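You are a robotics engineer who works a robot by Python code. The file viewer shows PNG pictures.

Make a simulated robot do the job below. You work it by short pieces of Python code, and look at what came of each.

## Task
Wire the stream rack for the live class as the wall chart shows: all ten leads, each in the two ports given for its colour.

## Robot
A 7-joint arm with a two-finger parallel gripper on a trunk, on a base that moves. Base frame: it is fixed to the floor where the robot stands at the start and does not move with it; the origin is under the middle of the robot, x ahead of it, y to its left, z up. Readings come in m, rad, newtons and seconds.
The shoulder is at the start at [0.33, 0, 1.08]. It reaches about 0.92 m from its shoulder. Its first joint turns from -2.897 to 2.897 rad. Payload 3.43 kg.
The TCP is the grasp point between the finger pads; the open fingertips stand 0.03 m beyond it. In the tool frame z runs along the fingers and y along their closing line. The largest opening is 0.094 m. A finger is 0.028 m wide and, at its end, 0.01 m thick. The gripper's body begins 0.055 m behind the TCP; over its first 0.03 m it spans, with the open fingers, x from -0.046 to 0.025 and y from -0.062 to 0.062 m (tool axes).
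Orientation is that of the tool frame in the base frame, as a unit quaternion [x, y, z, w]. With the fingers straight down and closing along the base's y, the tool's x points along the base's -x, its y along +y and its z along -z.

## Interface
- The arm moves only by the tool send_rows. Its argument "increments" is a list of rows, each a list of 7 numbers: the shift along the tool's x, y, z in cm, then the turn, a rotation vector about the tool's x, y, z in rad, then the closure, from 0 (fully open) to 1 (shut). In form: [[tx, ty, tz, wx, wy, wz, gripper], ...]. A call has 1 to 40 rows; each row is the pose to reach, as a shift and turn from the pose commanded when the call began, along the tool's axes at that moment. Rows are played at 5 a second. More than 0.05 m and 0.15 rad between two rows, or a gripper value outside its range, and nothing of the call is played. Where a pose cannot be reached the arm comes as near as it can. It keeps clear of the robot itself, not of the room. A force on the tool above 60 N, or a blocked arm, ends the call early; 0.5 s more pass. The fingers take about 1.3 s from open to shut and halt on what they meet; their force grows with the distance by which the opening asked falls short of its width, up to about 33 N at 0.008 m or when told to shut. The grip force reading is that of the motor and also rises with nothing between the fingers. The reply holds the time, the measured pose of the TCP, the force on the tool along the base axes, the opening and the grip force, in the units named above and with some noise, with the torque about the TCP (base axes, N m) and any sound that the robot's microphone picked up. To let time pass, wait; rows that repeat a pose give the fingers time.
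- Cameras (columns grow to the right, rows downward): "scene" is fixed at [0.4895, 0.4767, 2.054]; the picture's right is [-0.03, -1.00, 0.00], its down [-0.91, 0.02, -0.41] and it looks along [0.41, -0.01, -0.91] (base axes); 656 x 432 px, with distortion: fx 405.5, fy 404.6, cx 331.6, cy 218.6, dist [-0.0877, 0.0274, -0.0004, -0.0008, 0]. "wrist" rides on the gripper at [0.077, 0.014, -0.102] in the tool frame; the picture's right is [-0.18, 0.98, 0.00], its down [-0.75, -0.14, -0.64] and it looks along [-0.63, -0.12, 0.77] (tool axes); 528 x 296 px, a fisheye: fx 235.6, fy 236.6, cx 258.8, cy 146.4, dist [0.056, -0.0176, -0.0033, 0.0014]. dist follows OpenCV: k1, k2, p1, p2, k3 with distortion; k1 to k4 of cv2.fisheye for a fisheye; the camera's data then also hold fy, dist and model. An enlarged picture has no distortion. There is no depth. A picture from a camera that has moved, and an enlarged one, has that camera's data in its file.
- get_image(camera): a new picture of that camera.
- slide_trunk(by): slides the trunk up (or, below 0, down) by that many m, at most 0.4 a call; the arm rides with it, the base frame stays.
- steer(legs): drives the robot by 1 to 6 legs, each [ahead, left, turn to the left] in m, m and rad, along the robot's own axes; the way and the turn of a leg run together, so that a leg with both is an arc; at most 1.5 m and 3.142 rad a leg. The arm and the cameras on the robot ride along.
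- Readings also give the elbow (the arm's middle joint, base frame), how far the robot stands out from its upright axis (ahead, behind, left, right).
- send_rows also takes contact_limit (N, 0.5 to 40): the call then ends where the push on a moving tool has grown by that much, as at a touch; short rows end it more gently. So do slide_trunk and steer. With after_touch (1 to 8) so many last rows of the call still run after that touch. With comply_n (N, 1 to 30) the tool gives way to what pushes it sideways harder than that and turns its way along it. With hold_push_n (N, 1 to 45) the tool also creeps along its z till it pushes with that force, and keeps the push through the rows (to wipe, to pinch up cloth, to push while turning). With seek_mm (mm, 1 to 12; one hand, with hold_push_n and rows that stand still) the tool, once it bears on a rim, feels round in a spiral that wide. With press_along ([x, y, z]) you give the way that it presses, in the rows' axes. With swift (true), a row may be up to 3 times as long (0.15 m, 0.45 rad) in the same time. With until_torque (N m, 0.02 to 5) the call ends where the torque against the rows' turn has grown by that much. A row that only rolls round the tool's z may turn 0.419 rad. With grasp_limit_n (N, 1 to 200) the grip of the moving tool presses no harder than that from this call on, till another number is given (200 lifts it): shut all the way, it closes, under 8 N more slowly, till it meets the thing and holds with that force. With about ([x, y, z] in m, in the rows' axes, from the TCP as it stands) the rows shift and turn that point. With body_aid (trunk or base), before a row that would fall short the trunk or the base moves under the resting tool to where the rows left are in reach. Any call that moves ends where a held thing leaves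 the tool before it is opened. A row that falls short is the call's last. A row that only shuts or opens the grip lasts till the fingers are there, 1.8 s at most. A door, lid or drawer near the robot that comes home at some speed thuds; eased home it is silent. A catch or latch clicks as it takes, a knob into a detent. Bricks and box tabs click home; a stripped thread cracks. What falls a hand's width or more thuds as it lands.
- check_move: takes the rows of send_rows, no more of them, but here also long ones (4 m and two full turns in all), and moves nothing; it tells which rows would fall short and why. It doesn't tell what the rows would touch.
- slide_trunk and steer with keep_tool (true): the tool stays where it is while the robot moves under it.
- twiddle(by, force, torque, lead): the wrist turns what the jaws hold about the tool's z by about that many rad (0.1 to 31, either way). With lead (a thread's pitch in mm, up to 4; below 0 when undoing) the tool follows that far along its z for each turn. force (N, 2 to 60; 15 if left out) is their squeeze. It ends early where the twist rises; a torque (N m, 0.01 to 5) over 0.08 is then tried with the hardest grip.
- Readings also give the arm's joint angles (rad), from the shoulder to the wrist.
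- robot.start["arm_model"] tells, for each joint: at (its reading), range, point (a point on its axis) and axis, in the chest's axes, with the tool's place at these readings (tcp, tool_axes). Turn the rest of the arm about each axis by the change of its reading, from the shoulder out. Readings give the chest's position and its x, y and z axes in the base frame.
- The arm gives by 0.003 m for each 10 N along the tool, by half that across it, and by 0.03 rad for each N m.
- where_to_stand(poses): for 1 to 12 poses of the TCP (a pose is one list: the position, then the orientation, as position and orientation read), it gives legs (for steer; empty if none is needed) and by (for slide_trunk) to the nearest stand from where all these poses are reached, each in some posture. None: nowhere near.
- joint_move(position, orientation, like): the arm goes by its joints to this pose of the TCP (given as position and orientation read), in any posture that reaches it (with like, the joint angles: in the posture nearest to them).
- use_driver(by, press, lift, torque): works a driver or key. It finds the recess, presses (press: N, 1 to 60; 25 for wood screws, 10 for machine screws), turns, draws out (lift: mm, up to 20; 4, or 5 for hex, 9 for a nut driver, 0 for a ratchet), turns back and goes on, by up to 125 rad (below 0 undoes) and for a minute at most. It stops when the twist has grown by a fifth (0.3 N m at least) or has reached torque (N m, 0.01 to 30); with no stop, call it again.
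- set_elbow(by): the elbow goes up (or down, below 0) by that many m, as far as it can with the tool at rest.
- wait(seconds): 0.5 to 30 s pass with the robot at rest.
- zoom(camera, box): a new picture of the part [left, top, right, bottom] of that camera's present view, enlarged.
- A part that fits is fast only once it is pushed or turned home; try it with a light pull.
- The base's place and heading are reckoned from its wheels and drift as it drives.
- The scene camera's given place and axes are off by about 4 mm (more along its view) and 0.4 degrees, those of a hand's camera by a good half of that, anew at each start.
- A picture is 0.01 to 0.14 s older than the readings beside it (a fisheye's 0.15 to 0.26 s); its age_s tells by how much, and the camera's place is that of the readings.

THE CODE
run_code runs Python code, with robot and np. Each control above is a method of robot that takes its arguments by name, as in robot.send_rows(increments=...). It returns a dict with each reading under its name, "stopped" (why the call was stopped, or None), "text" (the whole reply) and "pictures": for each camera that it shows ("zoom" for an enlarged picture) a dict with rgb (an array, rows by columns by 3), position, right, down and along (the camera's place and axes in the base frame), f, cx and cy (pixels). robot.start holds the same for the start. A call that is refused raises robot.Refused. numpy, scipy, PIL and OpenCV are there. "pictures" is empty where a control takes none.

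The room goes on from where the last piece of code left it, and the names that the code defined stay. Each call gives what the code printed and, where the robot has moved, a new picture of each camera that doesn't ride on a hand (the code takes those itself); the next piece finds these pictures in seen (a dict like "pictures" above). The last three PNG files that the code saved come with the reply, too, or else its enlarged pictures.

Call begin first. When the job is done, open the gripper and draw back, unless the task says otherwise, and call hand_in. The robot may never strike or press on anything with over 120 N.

Request:
begin()

```text
The code runs in /workdir/runs/start0.
clock: 0.0
position: [0.2382, 0.4834, 0.982]
orientation: [-0.001, 1.0, 0.0, 0.0]
contact_force: [-0.2, 0.8, 0.9]
moment: [0.04, 0.02, 0.03]
gripper_width: 0.0941
grasp_force: 0.1
joint angles: [-2.506, 1.454, 1.131, 1.564, -1.44, -2.007, 0.997]
elbow: [0.0536, 0.2497, 1.053]
trunk travel left (down, up): [-0.275, 0.335]
robot x, y, heading: [-0.0006, -0.0018, 0.002]
stands out: [0.554, 0.45, 0.574, 0.29]
chest position: [0.33, -0.0003, 1.0787]
chest axes: [[1.0, 0.0, 0.0], [0.0, 1.0, -0.0002], [0.0, 0.0002, 1.0]]
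at 0 s; pictures: scene
```

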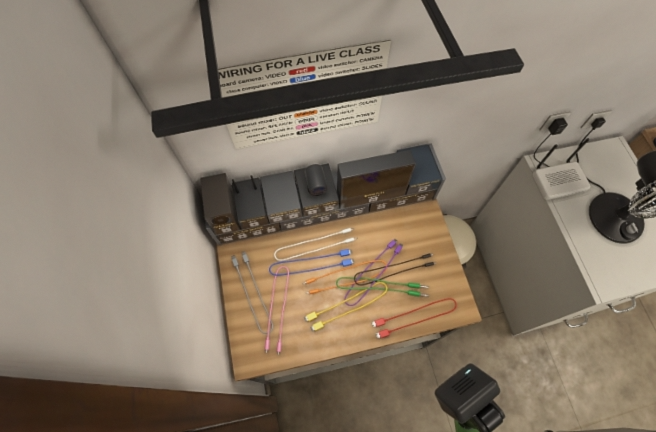

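```python
import json
from PIL import Image
print({k:v for k,v in robot.start.items() if k not in('pictures','text')})
for k,p in robot.start['pictures'].items():
    print(k,{a:b for a,b in p.items() if a!='rgb'})
z=robot.zoom(camera='scene',box=[200,30,420,170])
z=robot.zoom(camera='scene',box=[190,130,460,260])
z=robot.zoom(camera='scene',box=[210,200,490,390])
print({a:b for a,b in z['pictures']['zoom'].items() if a!='rgb'}, z['pictures']['zoom']['rgb'].shape)
```

```text
{'stopped': None, 'clock': 0.0, 'position': [0.2382, 0.4834, 0.982], 'orientation': [-0.001, 1.0, 0.0, 0.0], 'contact_force': [-0.2, 0.8, 0.9], 'moment': [0.04, 0.02, 0.03], 'gripper_width': 0.0941, 'grasp_force': 0.1, 'joint angles': [-2.506, 1.454, 1.131, 1.564, -1.44, -2.007, 0.997], 'elbow': [0.0536, 0.2497, 1.053], 'trunk travel left (down, up)': [-0.275, 0.335], 'robot x, y, heading': [-0.0006, -0.0018, 0.002], 'stands out': [0.554, 0.45, 0.574, 0.29], 'chest position': [0.33, -0.0003, 1.0787], 'chest axes': [[1.0, 0.0, 0.0], [0.0, 1.0, -0.0002], [0.0, 0.0002, 1.0]], 'arm_model': {'at': [-2.50647, 1.45438, 1.1308, 1.56469, -1.43955, -2.00695, 0.99571], 'range': [[-2.86234, 2.86234], [-1.15192, 2.16421], [-2.56563, 2.56563], [0.03491, 2.56563], [-2.86234, 2.86234], [-2.00713, 2.00713], [-3.00197, 3.00197]], 'point': [[0.0, -0.0002, 0.1002], [0.0, -0.0002, 0.0002], [-0.089, 0.0654, -0.0127], [-0.278, 0.2469, -0.0269], [-0.2563, 0.349, 0.0131], [-0.092, 0.4842, 0.1076], [-0.092, 0.4842, 0.0376]], 'axis': [[0.0, 0.0002, -1.0], [0.5933, 0.805, 0.0001], [-0.7996, 0.5893, -0.116], [0.3373, 0.2807, -0.8986], [0.492, 0.7612, 0.4225], [0.8399, -0.5428, 0.0], [0.0, 0.0, -1.0]], 'slides': [False, False, False, False, False, False, False], 'tcp': [-0.092, 0.4842, -0.0974], 'tool_axes': [[-1.0, -0.0013, 0.0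], [-0.0013, 1.0, 0.0], [0.0, 0.0, -1.0]]}}
scene {'position': array([0.4895, 0.4767, 2.054 ]), 'right': array([-0.0269, -0.9996,  0.    ]), 'down': array([-0.9116,  0.0245, -0.4103]), 'along': array([ 0.4101, -0.011 , -0.912 ]), 'f': 405.5, 'cx': 331.6, 'cy': 218.6, 'fy': 404.6, 'dist': array([-0.0877,  0.0274, -0.0004, -0.0008,  0.    ]), 'model': 'radial', 'age_s': 0.102}
wrist {'position': array([0.1618, 0.4971, 1.0843]), 'right': array([ 0.1832,  0.983 , -0.0013]), 'down': array([ 0.7543, -0.1398,  0.6414]), 'along': array([ 0.6304, -0.1185, -0.7672]), 'f': 235.6, 'cx': 258.8, 'cy': 146.4, 'fy': 236.6, 'dist': array([ 0.056 , -0.0176, -0.0033,  0.0014]), 'model': 'fisheye', 'age_s': 0.231}
{'position': array([0.4895, 0.4767, 2.054 ]), 'right': array([-0.0269, -0.9996,  0.    ]), 'down': array([-0.9116,  0.0245, -0.4103]), 'along': array([ 0.4101, -0.011 , -0.912 ]), 'f': 905.7, 'cx': 284.6, 'cy': 42.2, 'age_s': 0.102} (437, 656, 3)
at 0 s; pictures: 002_zoom.png, 003_zoom.png, 004_zoom.png
```

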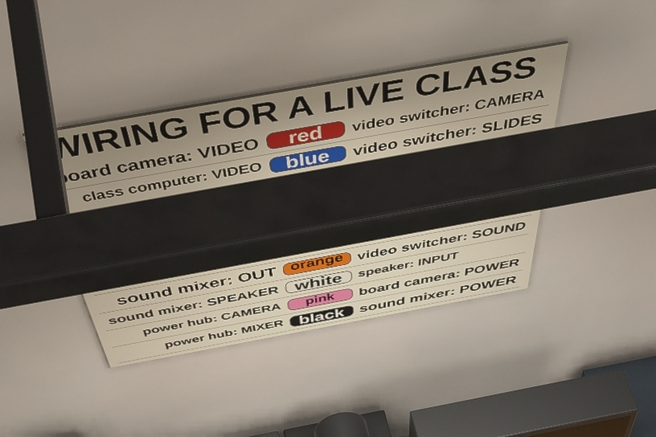

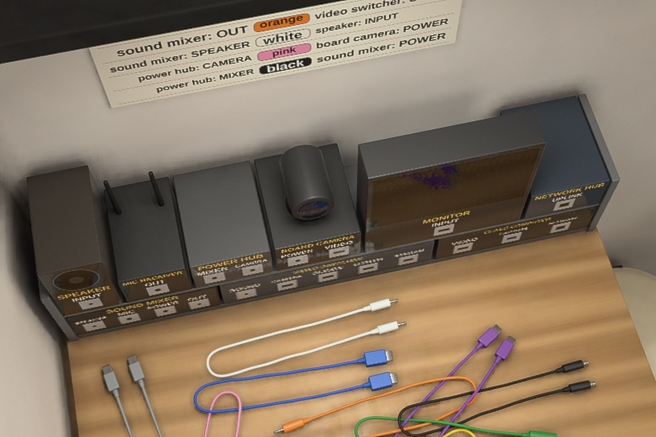

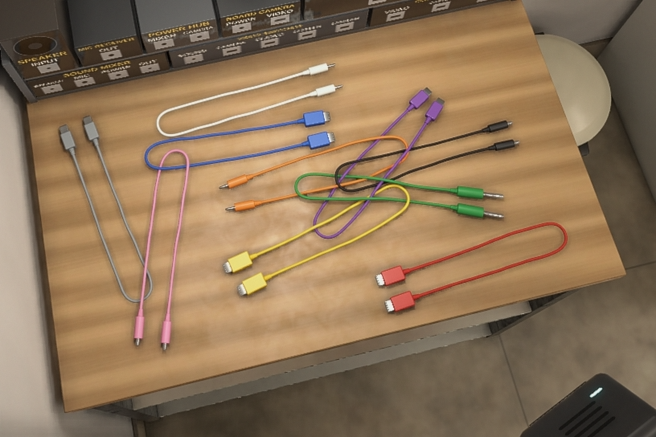

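```python
z=robot.zoom(camera='scene',box=[195,165,305,245])
z=robot.zoom(camera='scene',box=[270,150,380,230])
z=robot.zoom(camera='scene',box=[340,140,450,220])
```

```text
at 0 s; pictures: 005_zoom.png, 006_zoom.png, 007_zoom.png
```

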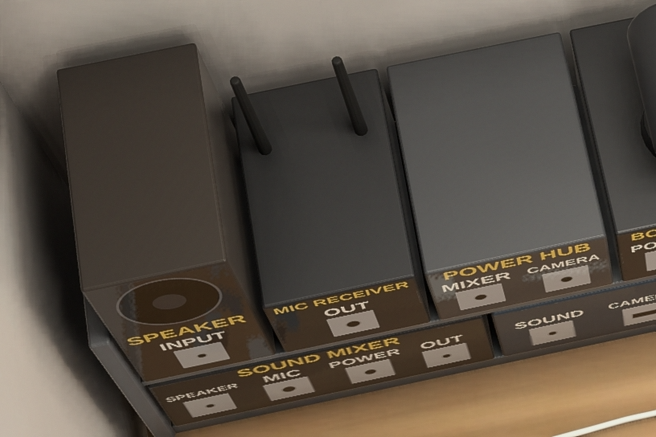

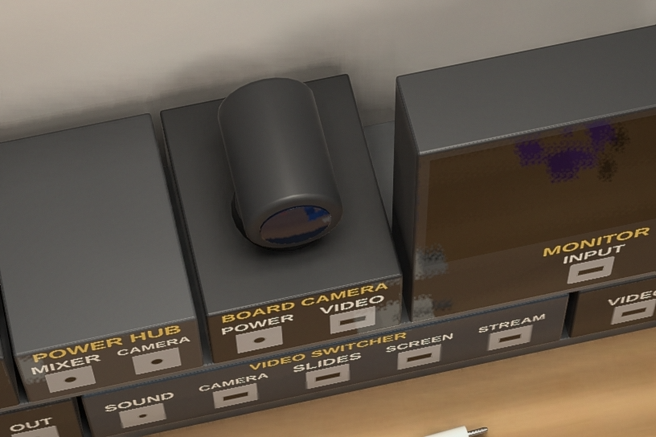

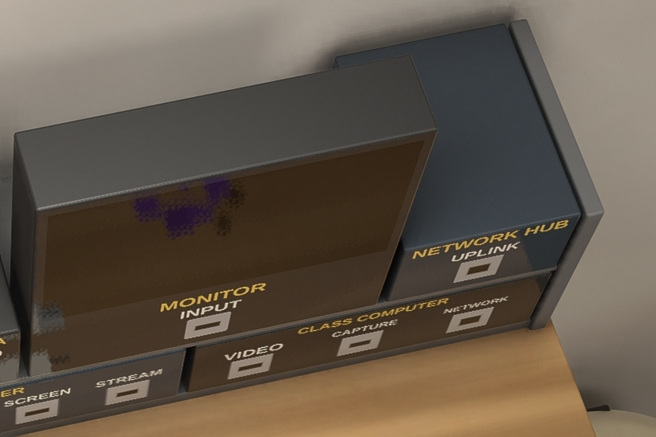

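```python
w=robot.get_image(camera='wrist')
Image.fromarray(w['pictures']['wrist']['rgb']).resize((1056,592)).save('w.png')
s=robot.get_image(camera='scene')
Image.fromarray(s['pictures']['scene']['rgb']).resize((1312,864),Image.LANCZOS).save('s.png')
print(w['text'])
```

```text
taken
at 0 s; pictures: w.png, s.png
```

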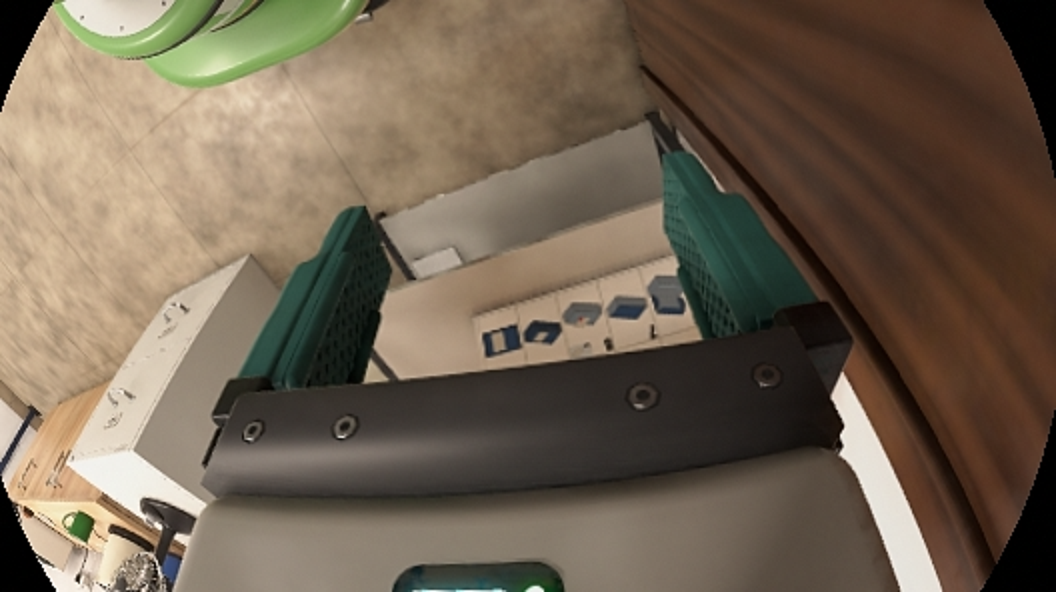

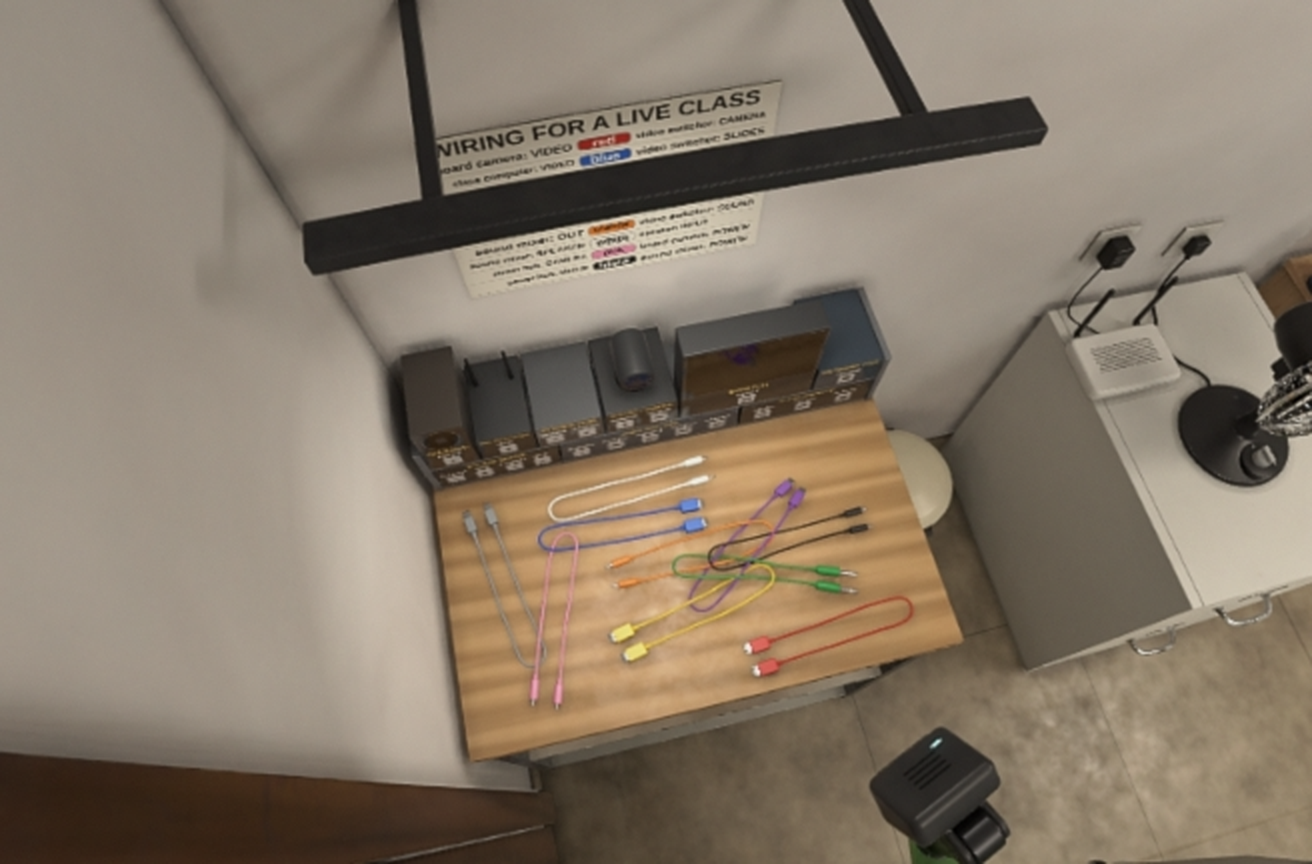

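```python
import cv2
from scipy.spatial.transform import Rotation as Rot
np.set_printoptions(precision=4,suppress=True,linewidth=150)
def camR(p):
    R=np.array([p['right'],p['down'],p['along']],float).T
    U,S,Vt=np.linalg.svd(R); return U@Vt
def camK(p): return np.array([[p['f'],0,p['cx']],[0,p.get('fy',p['f']),p['cy']],[0,0,1.]])
def rays(p,uv):
    uv=np.array(uv,float).reshape(-1,1,2); K=camK(p)
    m=p.get('model')
    if m=='fisheye': n=cv2.fisheye.undistortPoints(uv,K,np.array(p['dist'],float).reshape(4,1)).reshape(-1,2)
    elif m=='radial': n=cv2.undistortPointsIter(uv,K,np.array(p['dist'],float),None,None,(3,100,1e-9)).reshape(-1,2)
    else: n=(uv.reshape(-1,2)-[K[0,2],K[1,2]])/[K[0,0],K[1,1]]
    d=np.c_[n,np.ones(len(n))]@camR(p).T
    return d/np.linalg.norm(d,axis=1,keepdims=True)
def proj(p,P):
    P=np.array(P,float).reshape(-1,3); c=(P-p['position'])@camR(p); K=camK(p); m=p.get('model')
    if m=='fisheye':
        r=np.hypot(c[:,0],c[:,1]); th=np.arctan2(r,c[:,2]); k=p['dist']
        td=th*(1+k[0]*th**2+k[1]*th**4+k[2]*th**6+k[3]*th**8)
        s=td/np.maximum(r,1e-12)
        return np.c_[K[0,0]*c[:,0]*s+K[0,2],K[1,1]*c[:,1]*s+K[1,2]]
    if m=='radial':
        return cv2.projectPoints(c,np.zeros(3),np.zeros(3),K,np.array(p['dist'],float))[0].reshape(-1,2)
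    return c[:,:2]/c[:,2:]*[K[0,0],K[1,1]]+[K[0,2],K[1,2]]
def onz(p,uv,z):
    d=rays(p,uv); t=(z-p['position'][2])/d[:,2]
    return p['position']+d*t[:,None]
def tri(obs):
    A=np.zeros((3,3));b=np.zeros(3)
    for p,uv in obs:
        d=rays(p,[uv])[0]; M=np.eye(3)-np.outer(d,d); A+=M; b+=M@p['position']
    X=np.linalg.solve(A,b)
    return X,[proj(p,X)[0]-uv for p,uv in obs]
S0=s['pictures']['scene']; W0=w['pictures']['wrist']
for z in (0.7,0.9,1.0,1.1):
    print(z,onz(S0,np.array([[470,759],[963,640],[873,400],[436,492]])/2,z))
print('floor',onz(S0,np.array([[537,793],[553,795],[553,863],[1030,668],[950,440],[850,690]])/2,0))
```

```text
0.7 [[ 0.5489  0.7797  0.7   ]
 [ 0.7123 -0.0309  0.7   ]
 [ 1.1647  0.0636  0.7   ]
 [ 1.0016  0.8693  0.7   ]]
0.9 [[0.5402 0.7349 0.9   ]
 [0.6794 0.0441 0.9   ]
 [1.0649 0.1246 0.9   ]
 [0.926  0.8113 0.9   ]]
1.0 [[0.5358 0.7126 1.    ]
 [0.663  0.0816 1.    ]
 [1.0151 0.1551 1.    ]
 [0.8882 0.7823 1.    ]]
1.1 [[0.5314 0.6902 1.1   ]
 [0.6465 0.119  1.1   ]
 [0.9652 0.1856 1.1   ]
 [0.8503 0.7533 1.1   ]]
floor [[ 0.5006  0.7734  0.    ]
 [ 0.4954  0.7355  0.    ]
 [ 0.3479  0.7327  0.    ]
 [ 0.75   -0.4542  0.    ]
 [ 1.3828 -0.3522  0.    ]
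 [ 0.7164  0.0099  0.    ]]
at 0 s; pictures: none, as the robot has not moved
```

```python
import time
AM=robot.start['arm_model']
q0=np.array(AM['at']); QR=np.array(AM['range']); JP=np.array(AM['point']); JA=np.array(AM['axis']); JA/=np.linalg.norm(JA,axis=1,keepdims=True)
T0=np.eye(4); T0[:3,:3]=Rot.from_matrix(np.array(AM['tool_axes']).T).as_matrix(); T0[:3,3]=AM['tcp']
def fk(q,full=False):
    T=np.eye(4); pts=[];axs=[]
    for i in range(7):
        pts.append(T[:3,:3]@JP[i]+T[:3,3]); axs.append(T[:3,:3]@JA[i])
        R=Rot.from_rotvec(JA[i]*(q[i]-q0[i])).as_matrix()
        M=np.eye(4); M[:3,:3]=R; M[:3,3]=JP[i]-R@JP[i]
        T=T@M
    T=T@T0
    return (T,np.array(pts),np.array(axs)) if full else T
T,pts,axs=fk(np.zeros(7),True)
print(T);print(pts);print(axs)
yaw=np.radians(11.4)
def Rtool(yaw,pitch,camup=False):
    # pitch: lean of fingers from straight down toward heading yaw
    f=np.array([np.cos(yaw),np.sin(yaw),0]); up=np.array([0,0,1.])
    z=np.sin(pitch)*f-np.cos(pitch)*up
    x=-np.cos(pitch)*f-np.sin(pitch)*up
    if camup: x=-x
    return np.array([x,np.cross(z,x),z]).T
ps=[]
for P in ([1.0,0.83,0.75],[1.15,0.1,0.75]):
    ps.append(P+list(Rot.from_matrix(Rtool(yaw,0.6)).as_quat()))
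print(robot.where_to_stand(poses=ps)['text'])
z=robot.zoom(camera='scene',box=[380,300,656,432])
z=robot.zoom(camera='scene',box=[200,320,460,432])
```

```text
[[-1.      0.0001 -0.0001  0.    ]
 [ 0.0001  1.      0.0003 -0.0645]
 [ 0.0001  0.0003 -1.     -0.9048]
 [ 0.      0.      0.      1.    ]]
[[ 0.     -0.0002  0.1002]
 [-0.     -0.0002  0.0002]
 [ 0.     -0.0001 -0.1111]
 [ 0.0376 -0.     -0.3708]
 [ 0.0001 -0.     -0.4761]
 [ 0.0001 -0.0646 -0.6998]
 [ 0.     -0.0646 -0.7698]]
[[ 0.      0.0002 -1.    ]
 [-0.     -1.     -0.0003]
 [ 0.      0.0003 -1.    ]
 [ 0.     -1.     -0.0002]
 [-0.      0.0003 -1.    ]
 [-0.     -1.     -0.0003]
 [-0.0001  0.0003 -1.    ]]
legs: [[0.3, 0.3, 0.0]]
by: -0.1
at 0 s; pictures: scene, 011_zoom.png, 012_zoom.png
```

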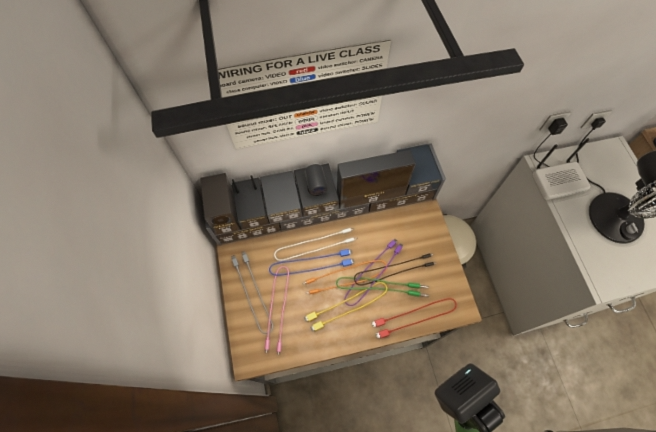

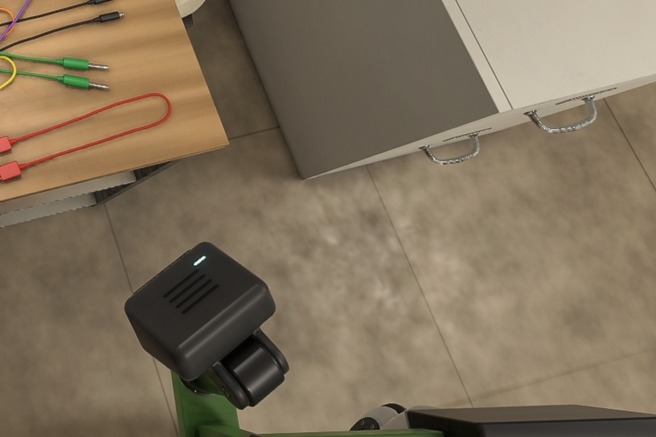

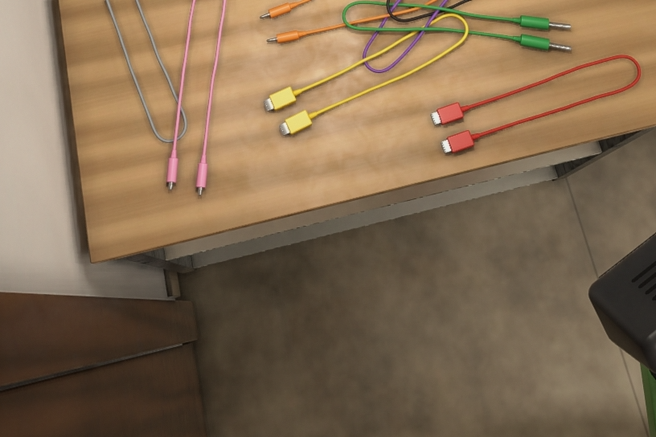

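```python
from scipy.spatial.transform import Slerp
ST={'r':robot.start,'g':0.0}
def upd(r):
    if 'position' in r: ST['r']=r
    return r
def pose(r=None):
    r=r or ST['r']; return np.array(r['position'],float),Rot.from_quat(r['orientation']).as_matrix()
def brief(r=None):
    r=r or ST['r']; p,R=pose(r)
    print('t',r['clock'],'p',p,'z',R[:,2],'F',r['contact_force'],'w',r['gripper_width'],'gf',r['grasp_force'],'q',r['joint angles'],'stop',r['stopped'])
def mkrows(way,p0,R0,g,step=0.03,rstep=0.1):
    rows=[];pa,Ra=p0,R0
    for pb,Rb in way:
        pb=np.array(pb,float)
        rv=Rot.from_matrix(Ra.T@Rb).as_rotvec()
        n=max(1,int(np.ceil(max(np.linalg.norm(pb-pa)/step,np.linalg.norm(rv)/rstep))))
        for i in range(1,n+1):
            t=i/n; p=pa+(pb-pa)*t; R=Ra@Rot.from_rotvec(rv*t).as_matrix()
            rows.append(list(R0.T@(p-p0)*100)+list(Rot.from_matrix(R0.T@R).as_rotvec())+[g])
        pa,Ra=pb,Rb
    return [[float(x) for x in r] for r in rows]
p0,R0=pose()
Rt=Rtool(np.radians(5),np.radians(50))
rows=mkrows([([0.48,0.42,1.05],Rt)],p0,R0,0.0)
print(robot.check_move(increments=rows)['text'])
```

```text
every row is in reach
at 0 s; pictures: scene
```

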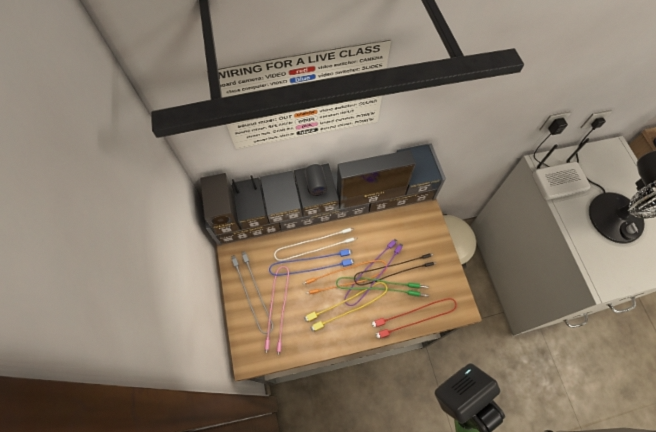

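```python
r=upd(robot.send_rows(increments=rows+[rows[-1]]*2)); print(r['text'])
def wimg(): return robot.get_image(camera='wrist')['pictures']['wrist']
def simg(): return robot.get_image(camera='scene')['pictures']['scene']
def show(p,name='w.png',sc=2,flip=False):
    im=Image.fromarray(p['rgb']); im=im.resize((int(im.width*sc),int(im.height*sc)),Image.LANCZOS)
    if flip: im=im.rotate(180)
    im.save(name)
W1=wimg(); show(W1)
```

```text
clock: 2.4
position: [0.4813, 0.4206, 1.0511]
orientation: [-0.038, 0.906, 0.017, 0.422]
contact_force: [0.4, 0.0, 0.4]
mean force: [0.71, 0.18, 0.42]
moment: [0.03, -0.02, 0.0]
gripper_width: 0.0941
grasp_force: 0.1
joint angles: [-2.353, 1.237, 1.011, 1.888, -1.791, -1.407, 0.436]
elbow: [0.0997, 0.2778, 0.9786]
joints allow a turn about the tool's z of: [2.443, -4.189]
trunk travel left (down, up): [-0.275, 0.335]
robot x, y, heading: [-0.0006, -0.0018, 0.002]
stands out: [0.554, 0.45, 0.511, 0.29]
chest position: [0.33, -0.0003, 1.0789]
chest axes: [[1.0, 0.0, -0.0001], [0.0, 1.0, -0.0001], [0.0001, 0.0001, 1.0]]
at 2 s; pictures: scene, w.png
```

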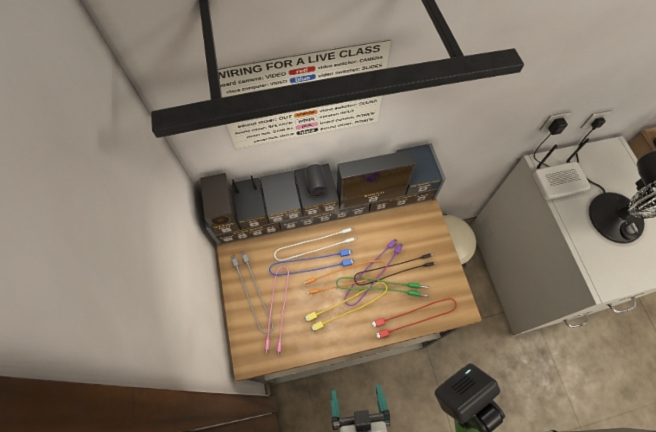

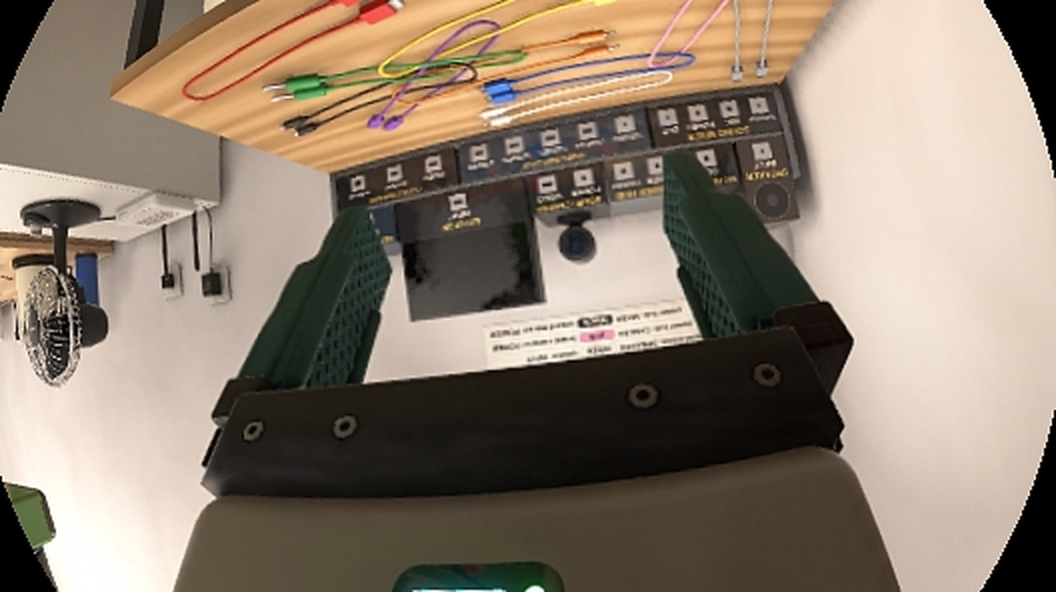

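```python
def h(u,v,sc=2): return (np.array([u,v])+0.5)/sc-0.5
print(tri([(S0,h(963,641)),(W1,h(111,97))]))
print(tri([(S0,h(873,400)),(W1,h(333,172))]))
print(tri([(S0,h(746,398)),(W1,h(457,201))]))
print(tri([(S0,h(453,457)),(W1,h(763,151))]))
def mv(way,g=None,step=0.03,rstep=0.1,hold=0,**kw):
    if g is None: g=ST['g']
    p0,R0=pose()
    rows=mkrows(way,p0,R0,g,step,rstep); rows+= [rows[-1]]*hold
    r=upd(robot.send_rows(increments=rows,**kw)); ST['g']=g
    return r
mv([([0.58,0.42,1.15],Rtool(np.radians(15),np.radians(72)))],hold=2); brief()
W2=wimg(); show(W2,flip=True)
z=robot.zoom(camera='wrist',box=[200,50,400,190])['pictures']['zoom']; show(z,'z.png',2,True)
```

```text
(array([0.6987, 0.0023, 0.7836]), [array([-0.3418, -0.2726]), array([-0.5463,  0.0709])])
(array([1.1214, 0.0957, 0.791 ]), [array([-1.0539, -0.2622]), array([-1.0241,  0.2087])])
(array([1.0781, 0.3252, 0.8925]), [array([1.012 , 0.0584]), array([ 1.0102, -0.1983])])
(array([0.988 , 0.7912, 0.893 ]), [array([ 0.4092, -0.2094]), array([ 0.4559, -0.0787])])
t 3.8 p [0.5783 0.4205 1.1501] z [ 0.9177  0.2482 -0.3102] F [-0.1, -0.1, -0.5] w 0.0941 gf 0.0 q [-2.168, 1.269, 0.894, 1.963, -1.587, -1.047, 0.059] stop None
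at 4 s; pictures: scene, w.png, z.png
```

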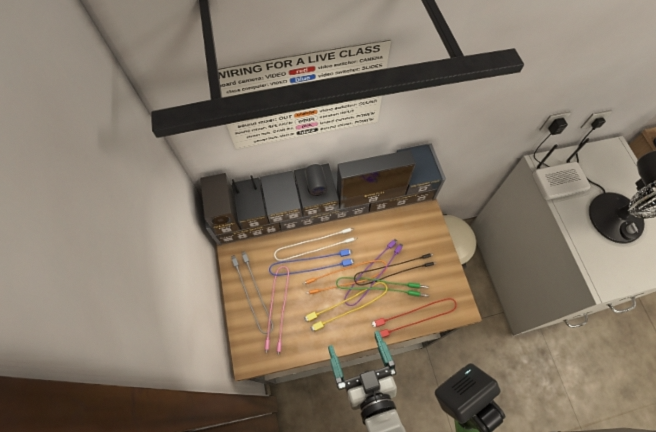

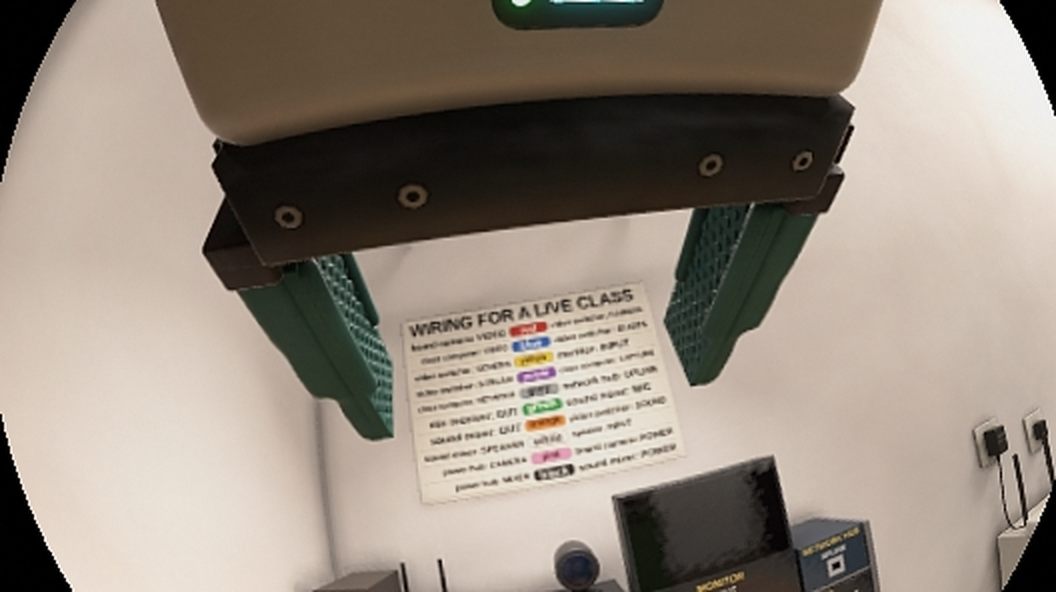

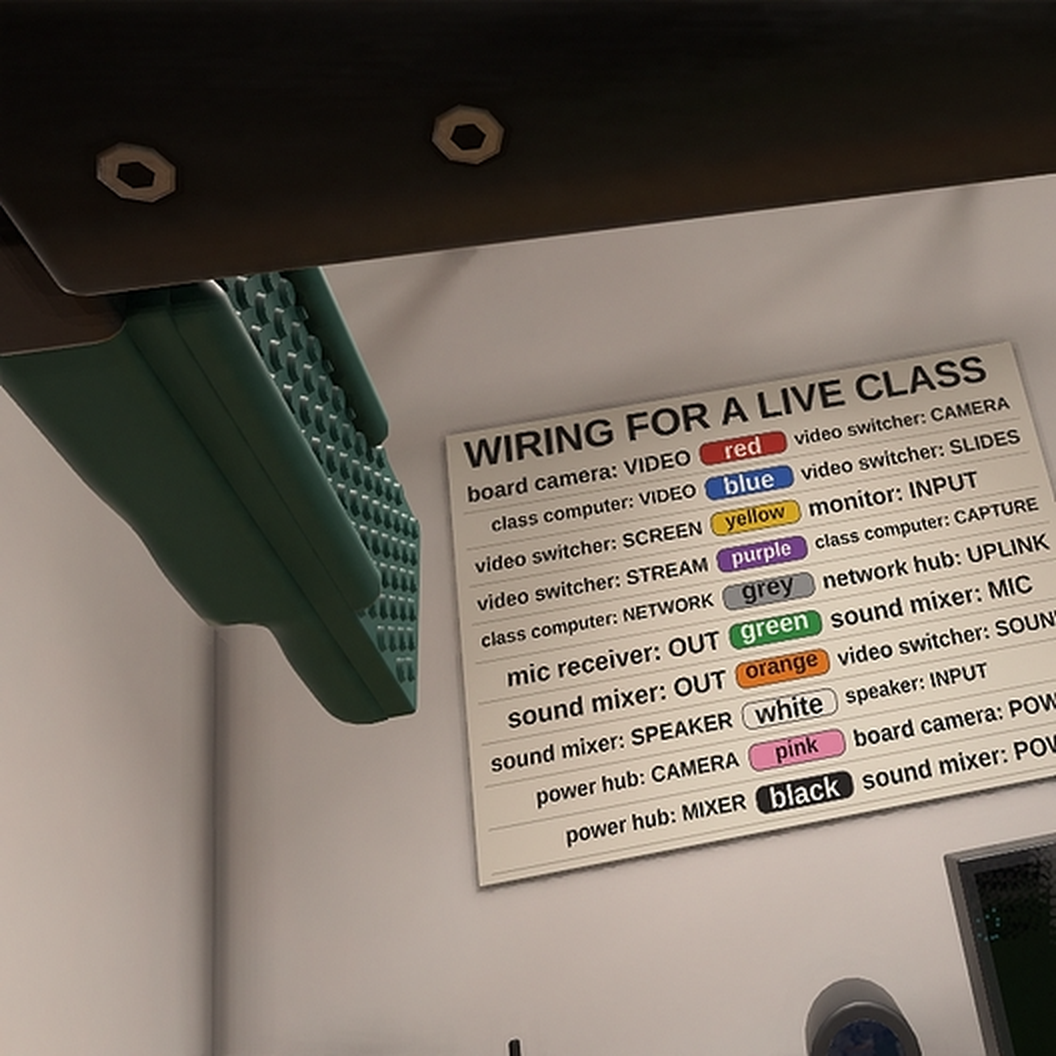

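```python
def zoom(cam,box): return robot.zoom(camera=cam,box=[float(b) for b in box])['pictures']['zoom']
ZA=zoom('scene',[330,230,440,303]); show(ZA,'a.png',2)
ZB=zoom('scene',[295,265,405,338]); show(ZB,'b.png',2)
ZG=zoom('scene',[310,325,420,432]); show(ZG,'c.png',1.5)
print(ZA['f'],ZA['rgb'].shape)
```

```text
2393.2 (437, 656, 3)
at 4 s; pictures: a.png, b.png, c.png
```

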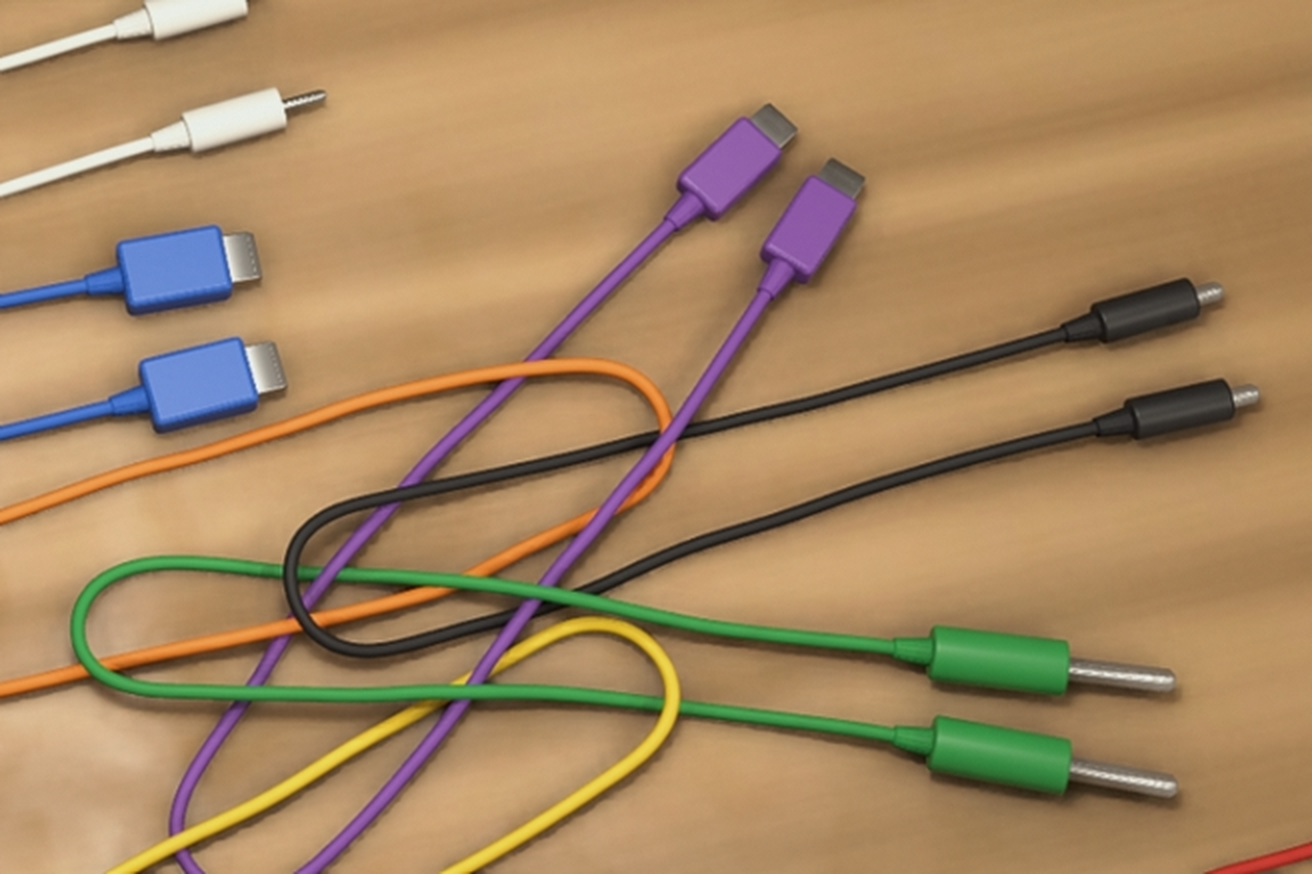

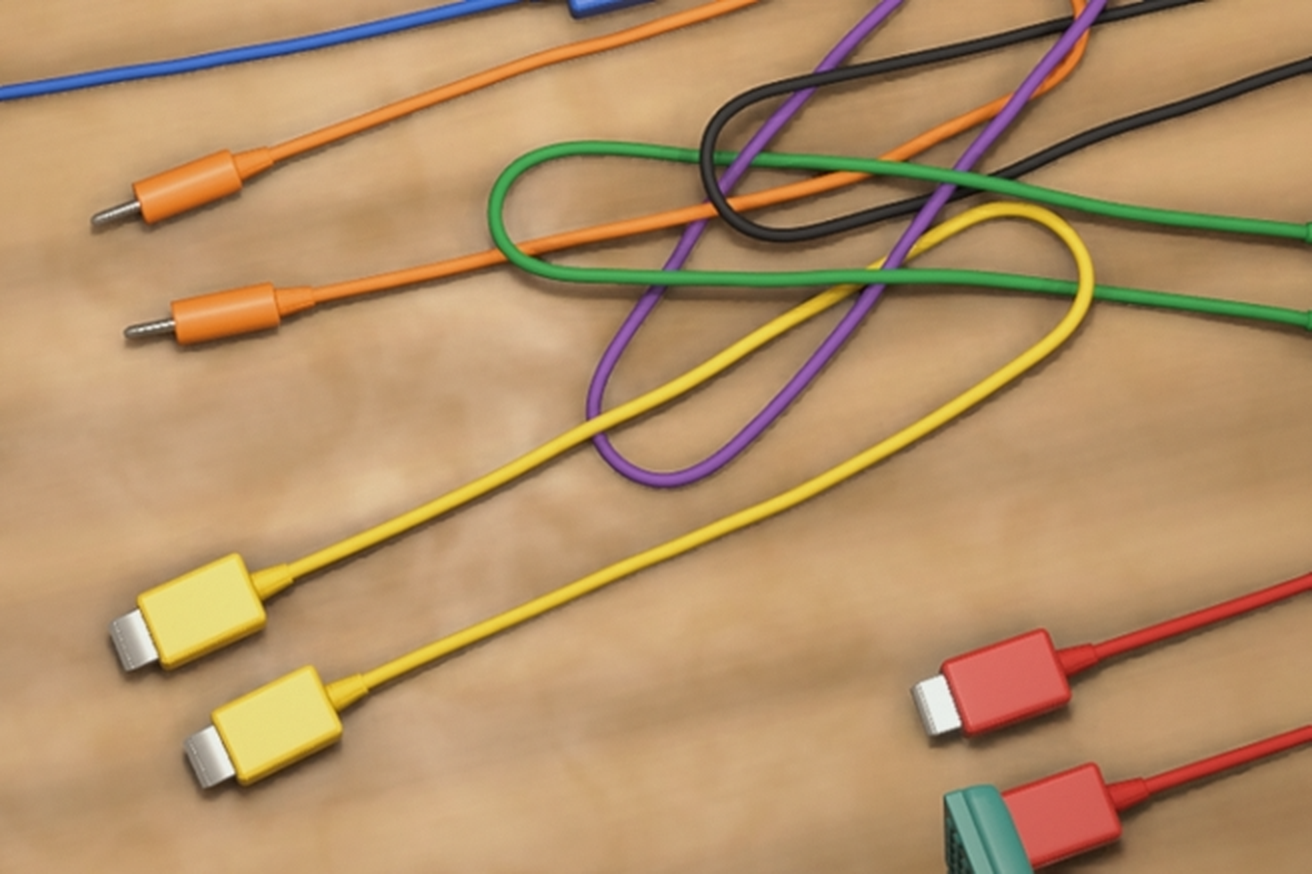

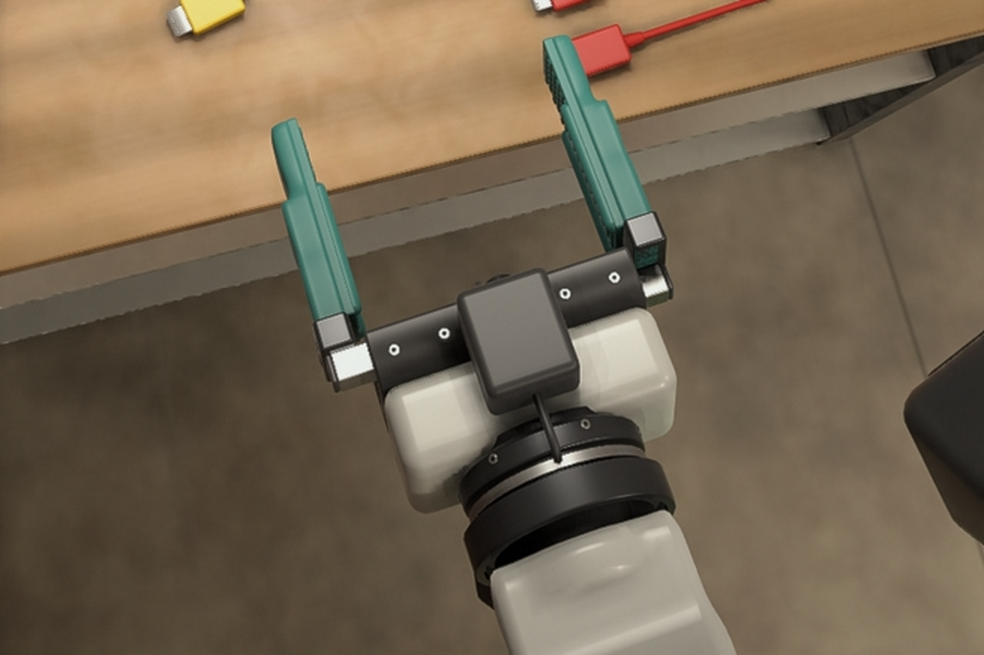

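```python
Rt=Rtool(np.radians(15),np.radians(110))
print(robot.check_move(increments=mkrows([([0.62,0.42,1.25],Rt)],*pose(),0.0))['text'])
mv([([0.62,0.42,1.25],Rt)],hold=2); brief()
W3=wimg(); show(W3,'a.png')
Rt=Rtool(np.radians(60),np.radians(15))
print(robot.check_move(increments=mkrows([([0.45,0.42,1.05],Rt)],*pose(),0.0))['text'])
```

```text
every row is in reach
t 5.7 p [0.619  0.4185 1.2484] z [0.9067 0.2413 0.346 ] F [0.1, 0.4, -0.2] w 0.0941 gf 0.0 q [-1.958, 1.072, 0.768, 1.97, -1.426, -0.529, 0.113] stop None
every row is in reach
at 6 s; pictures: scene, a.png
```

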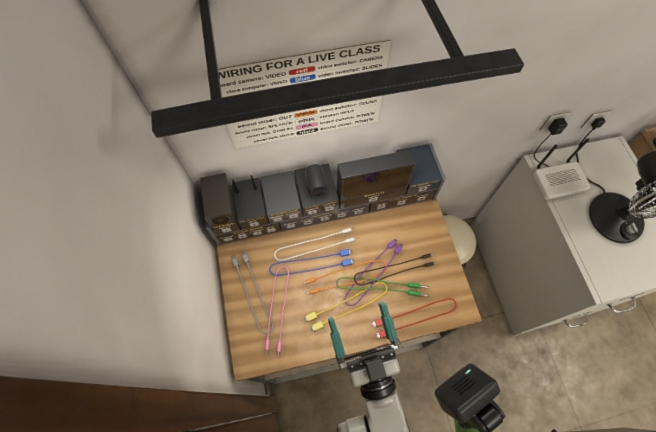

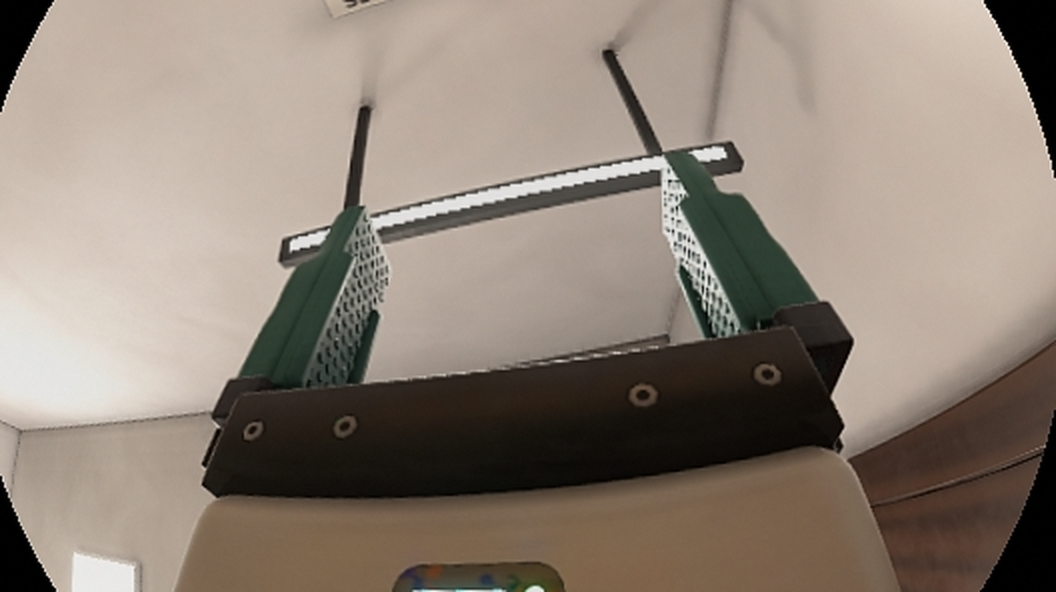

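```python
print(tri([(S0,h(314,275)),(W3,h(738,155))]))
print(tri([(S0,h(1041,143)),(W3,h(279,255))]))
mv([([0.45,0.42,1.05],Rtool(np.radians(60),np.radians(15)))],hold=2); brief()
W4=wimg(); show(W4,'a.png',flip=True)
Rt=Rtool(np.radians(-60),np.radians(30))
print(robot.check_move(increments=mkrows([([0.68,0.42,1.05],Rt)],*pose(),0.0))['text'])
```

```text
(array([0.8626, 0.7309, 1.5504]), [array([ 2.2175, -1.6557]), array([1.6933, 0.2596])])
(array([0.9814, 0.1467, 1.5506]), [array([-1.1637, -0.4793]), array([-0.529 ,  0.5887])])
t 9.8 p [0.4508 0.4194 1.0515] z [ 0.1242  0.221  -0.9673] F [-0.2, -0.4, -0.1] w 0.0941 gf 0.1 q [-2.264, 1.691, 1.159, 1.874, -1.649, -1.728, -0.686] stop None
would fall short: row 21, 22 (row 21: the arm would meet the robot's body; short by 0.01 m and 0.087 rad; another posture of the arm reaches the last pose; with body_aid the robot looks for a place from which the rows are in reach)
at 10 s; pictures: scene, a.png
```

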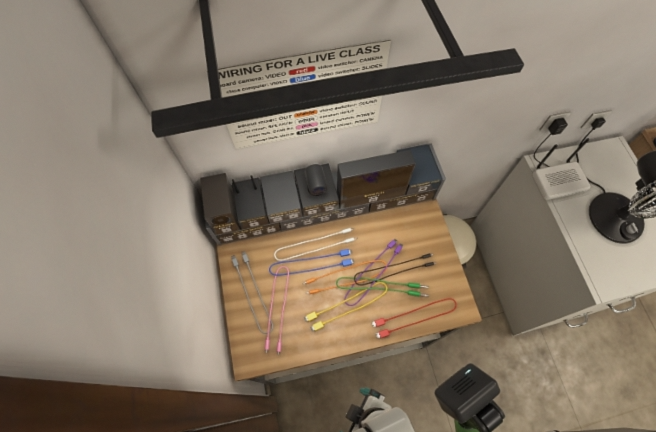

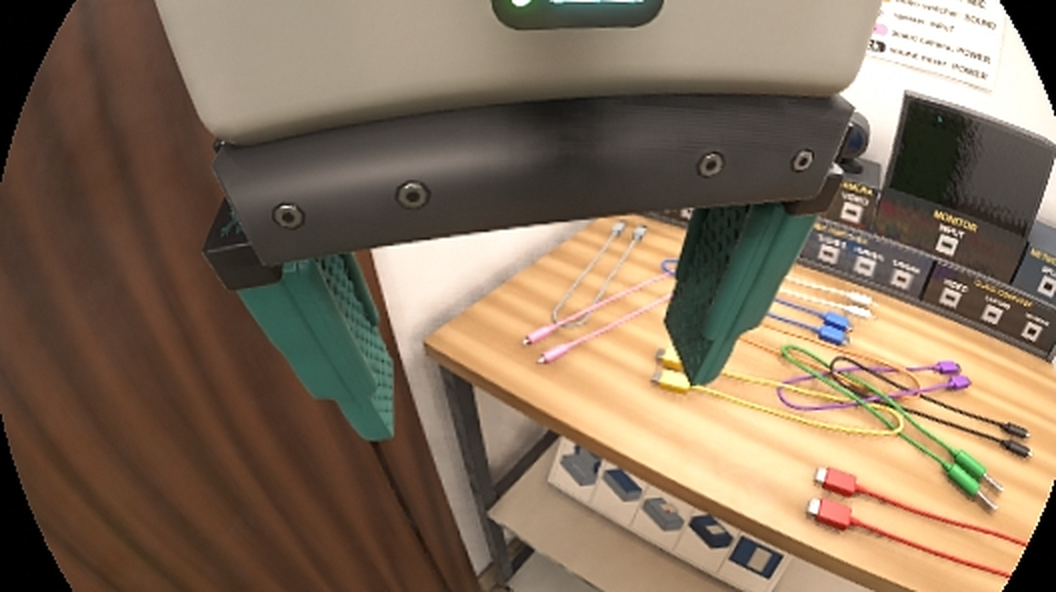

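```python
z=zoom('wrist',[125,0,265,90]); show(z,'a.png',1.5,True)
mv([([0.42,0.42,1.05],Rtool(np.radians(110),np.radians(15)))],hold=2); brief()
W5=wimg(); show(W5,'b.png',flip=True)
mv([([0.6,0.45,1.05],Rtool(np.radians(30),np.radians(15)))]); 
Rt=Rtool(np.radians(-45),np.radians(15))
c=robot.check_move(increments=mkrows([([0.68,0.42,1.05],Rt)],*pose(),0.0))['text'];print(c)
if 'every row' in c:
    mv([([0.68,0.42,1.05],Rt)],hold=2); brief()
    W6=wimg(); show(W6,'c.png',flip=True)
```

```text
t 12.2 p [0.4219 0.4207 1.0483] z [-0.0858  0.2399 -0.967 ] F [-0.1, -0.3, 0.4] w 0.0941 gf 0.0 q [-2.293, 1.847, 1.276, 1.88, -1.665, -1.749, -1.527] stop None
would fall short: row 13, 14 (row 13: the arm would meet the robot's body; short by 0.006 m and 0.087 rad; another posture of the arm reaches the last pose; with body_aid the robot looks for a place from which the rows are in reach)
at 15 s; pictures: scene, a.png, b.png
```

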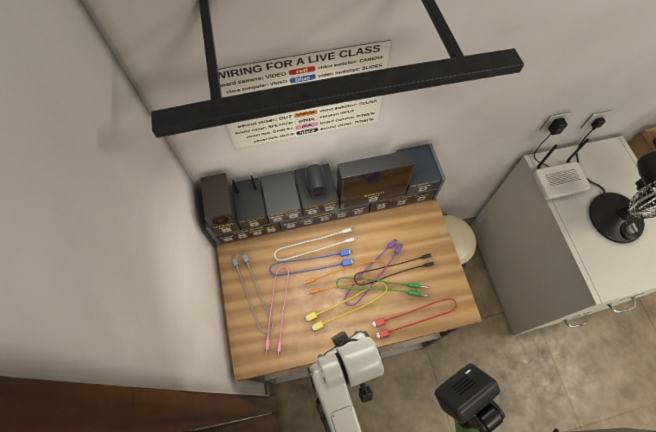

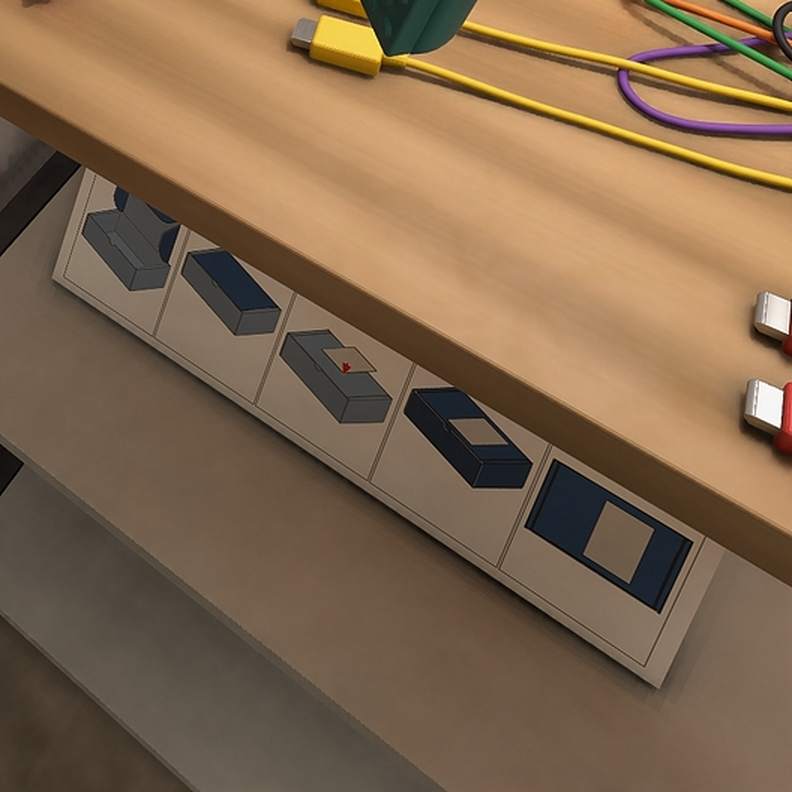

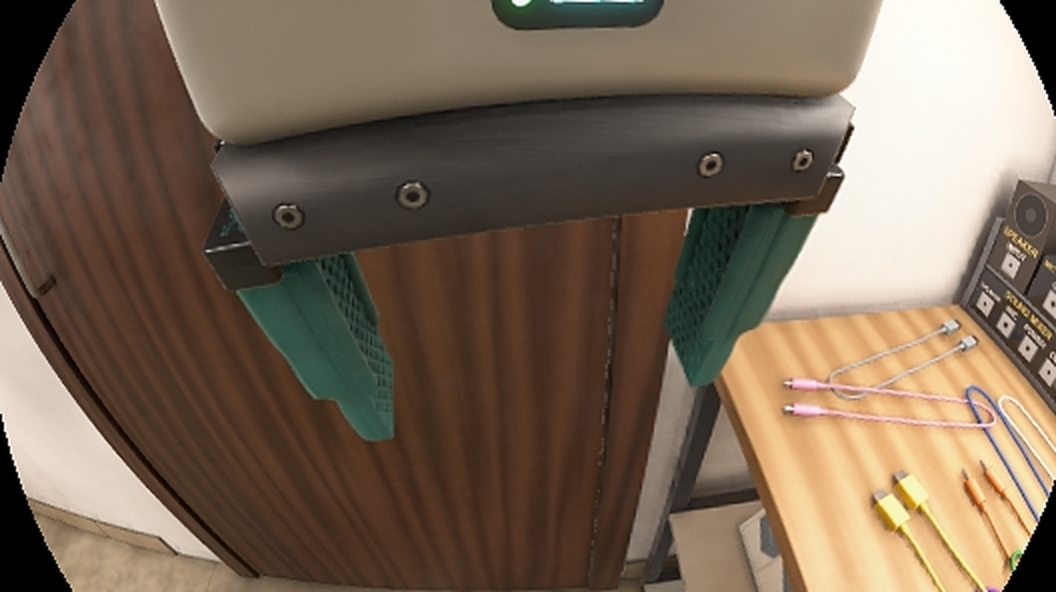

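```python
def hf(u,v,W=1056,H=592): return h(W-1-u,H-1-v)
print('door floor',onz(W5,[hf(255,578),hf(620,588),hf(30,512)],0))
Za=zoom('scene',[410,340,548,432]); show(Za,'a.png',1.5)
r=upd(robot.slide_trunk(by=0.15,keep_tool=True)); print(r['text'])
Zb=zoom('scene',[410,340,548,432]); show(Zb,'b.png',1.5)
```

```text
door floor [[-0.4036  0.5589  0.    ]
 [ 0.516   0.7425  0.    ]
 [-1.5306  0.3441  0.    ]]
clock: 18.3
position: [0.5995, 0.4514, 1.0503]
orientation: [-0.259, 0.957, 0.038, 0.126]
contact_force: [-0.7, -0.3, 0.4]
moment: [0.02, 0.02, -0.03]
gripper_width: 0.0941
grasp_force: 0.1
joint angles: [-1.941, 1.515, 1.452, 1.669, -1.452, -1.44, -0.253]
elbow: [0.2314, 0.3579, 1.2157]
trunk travel left (down, up): [-0.425, 0.185]
robot x, y, heading: [-0.0006, -0.0018, 0.002]
stands out: [0.645, 0.45, 0.532, 0.29]
chest position: [0.3294, -0.0003, 1.2309]
chest axes: [[1.0, 0.0, -0.0001], [0.0, 1.0, -0.0001], [0.0001, 0.0001, 1.0]]
at 18 s; pictures: scene, a.png, b.png
```

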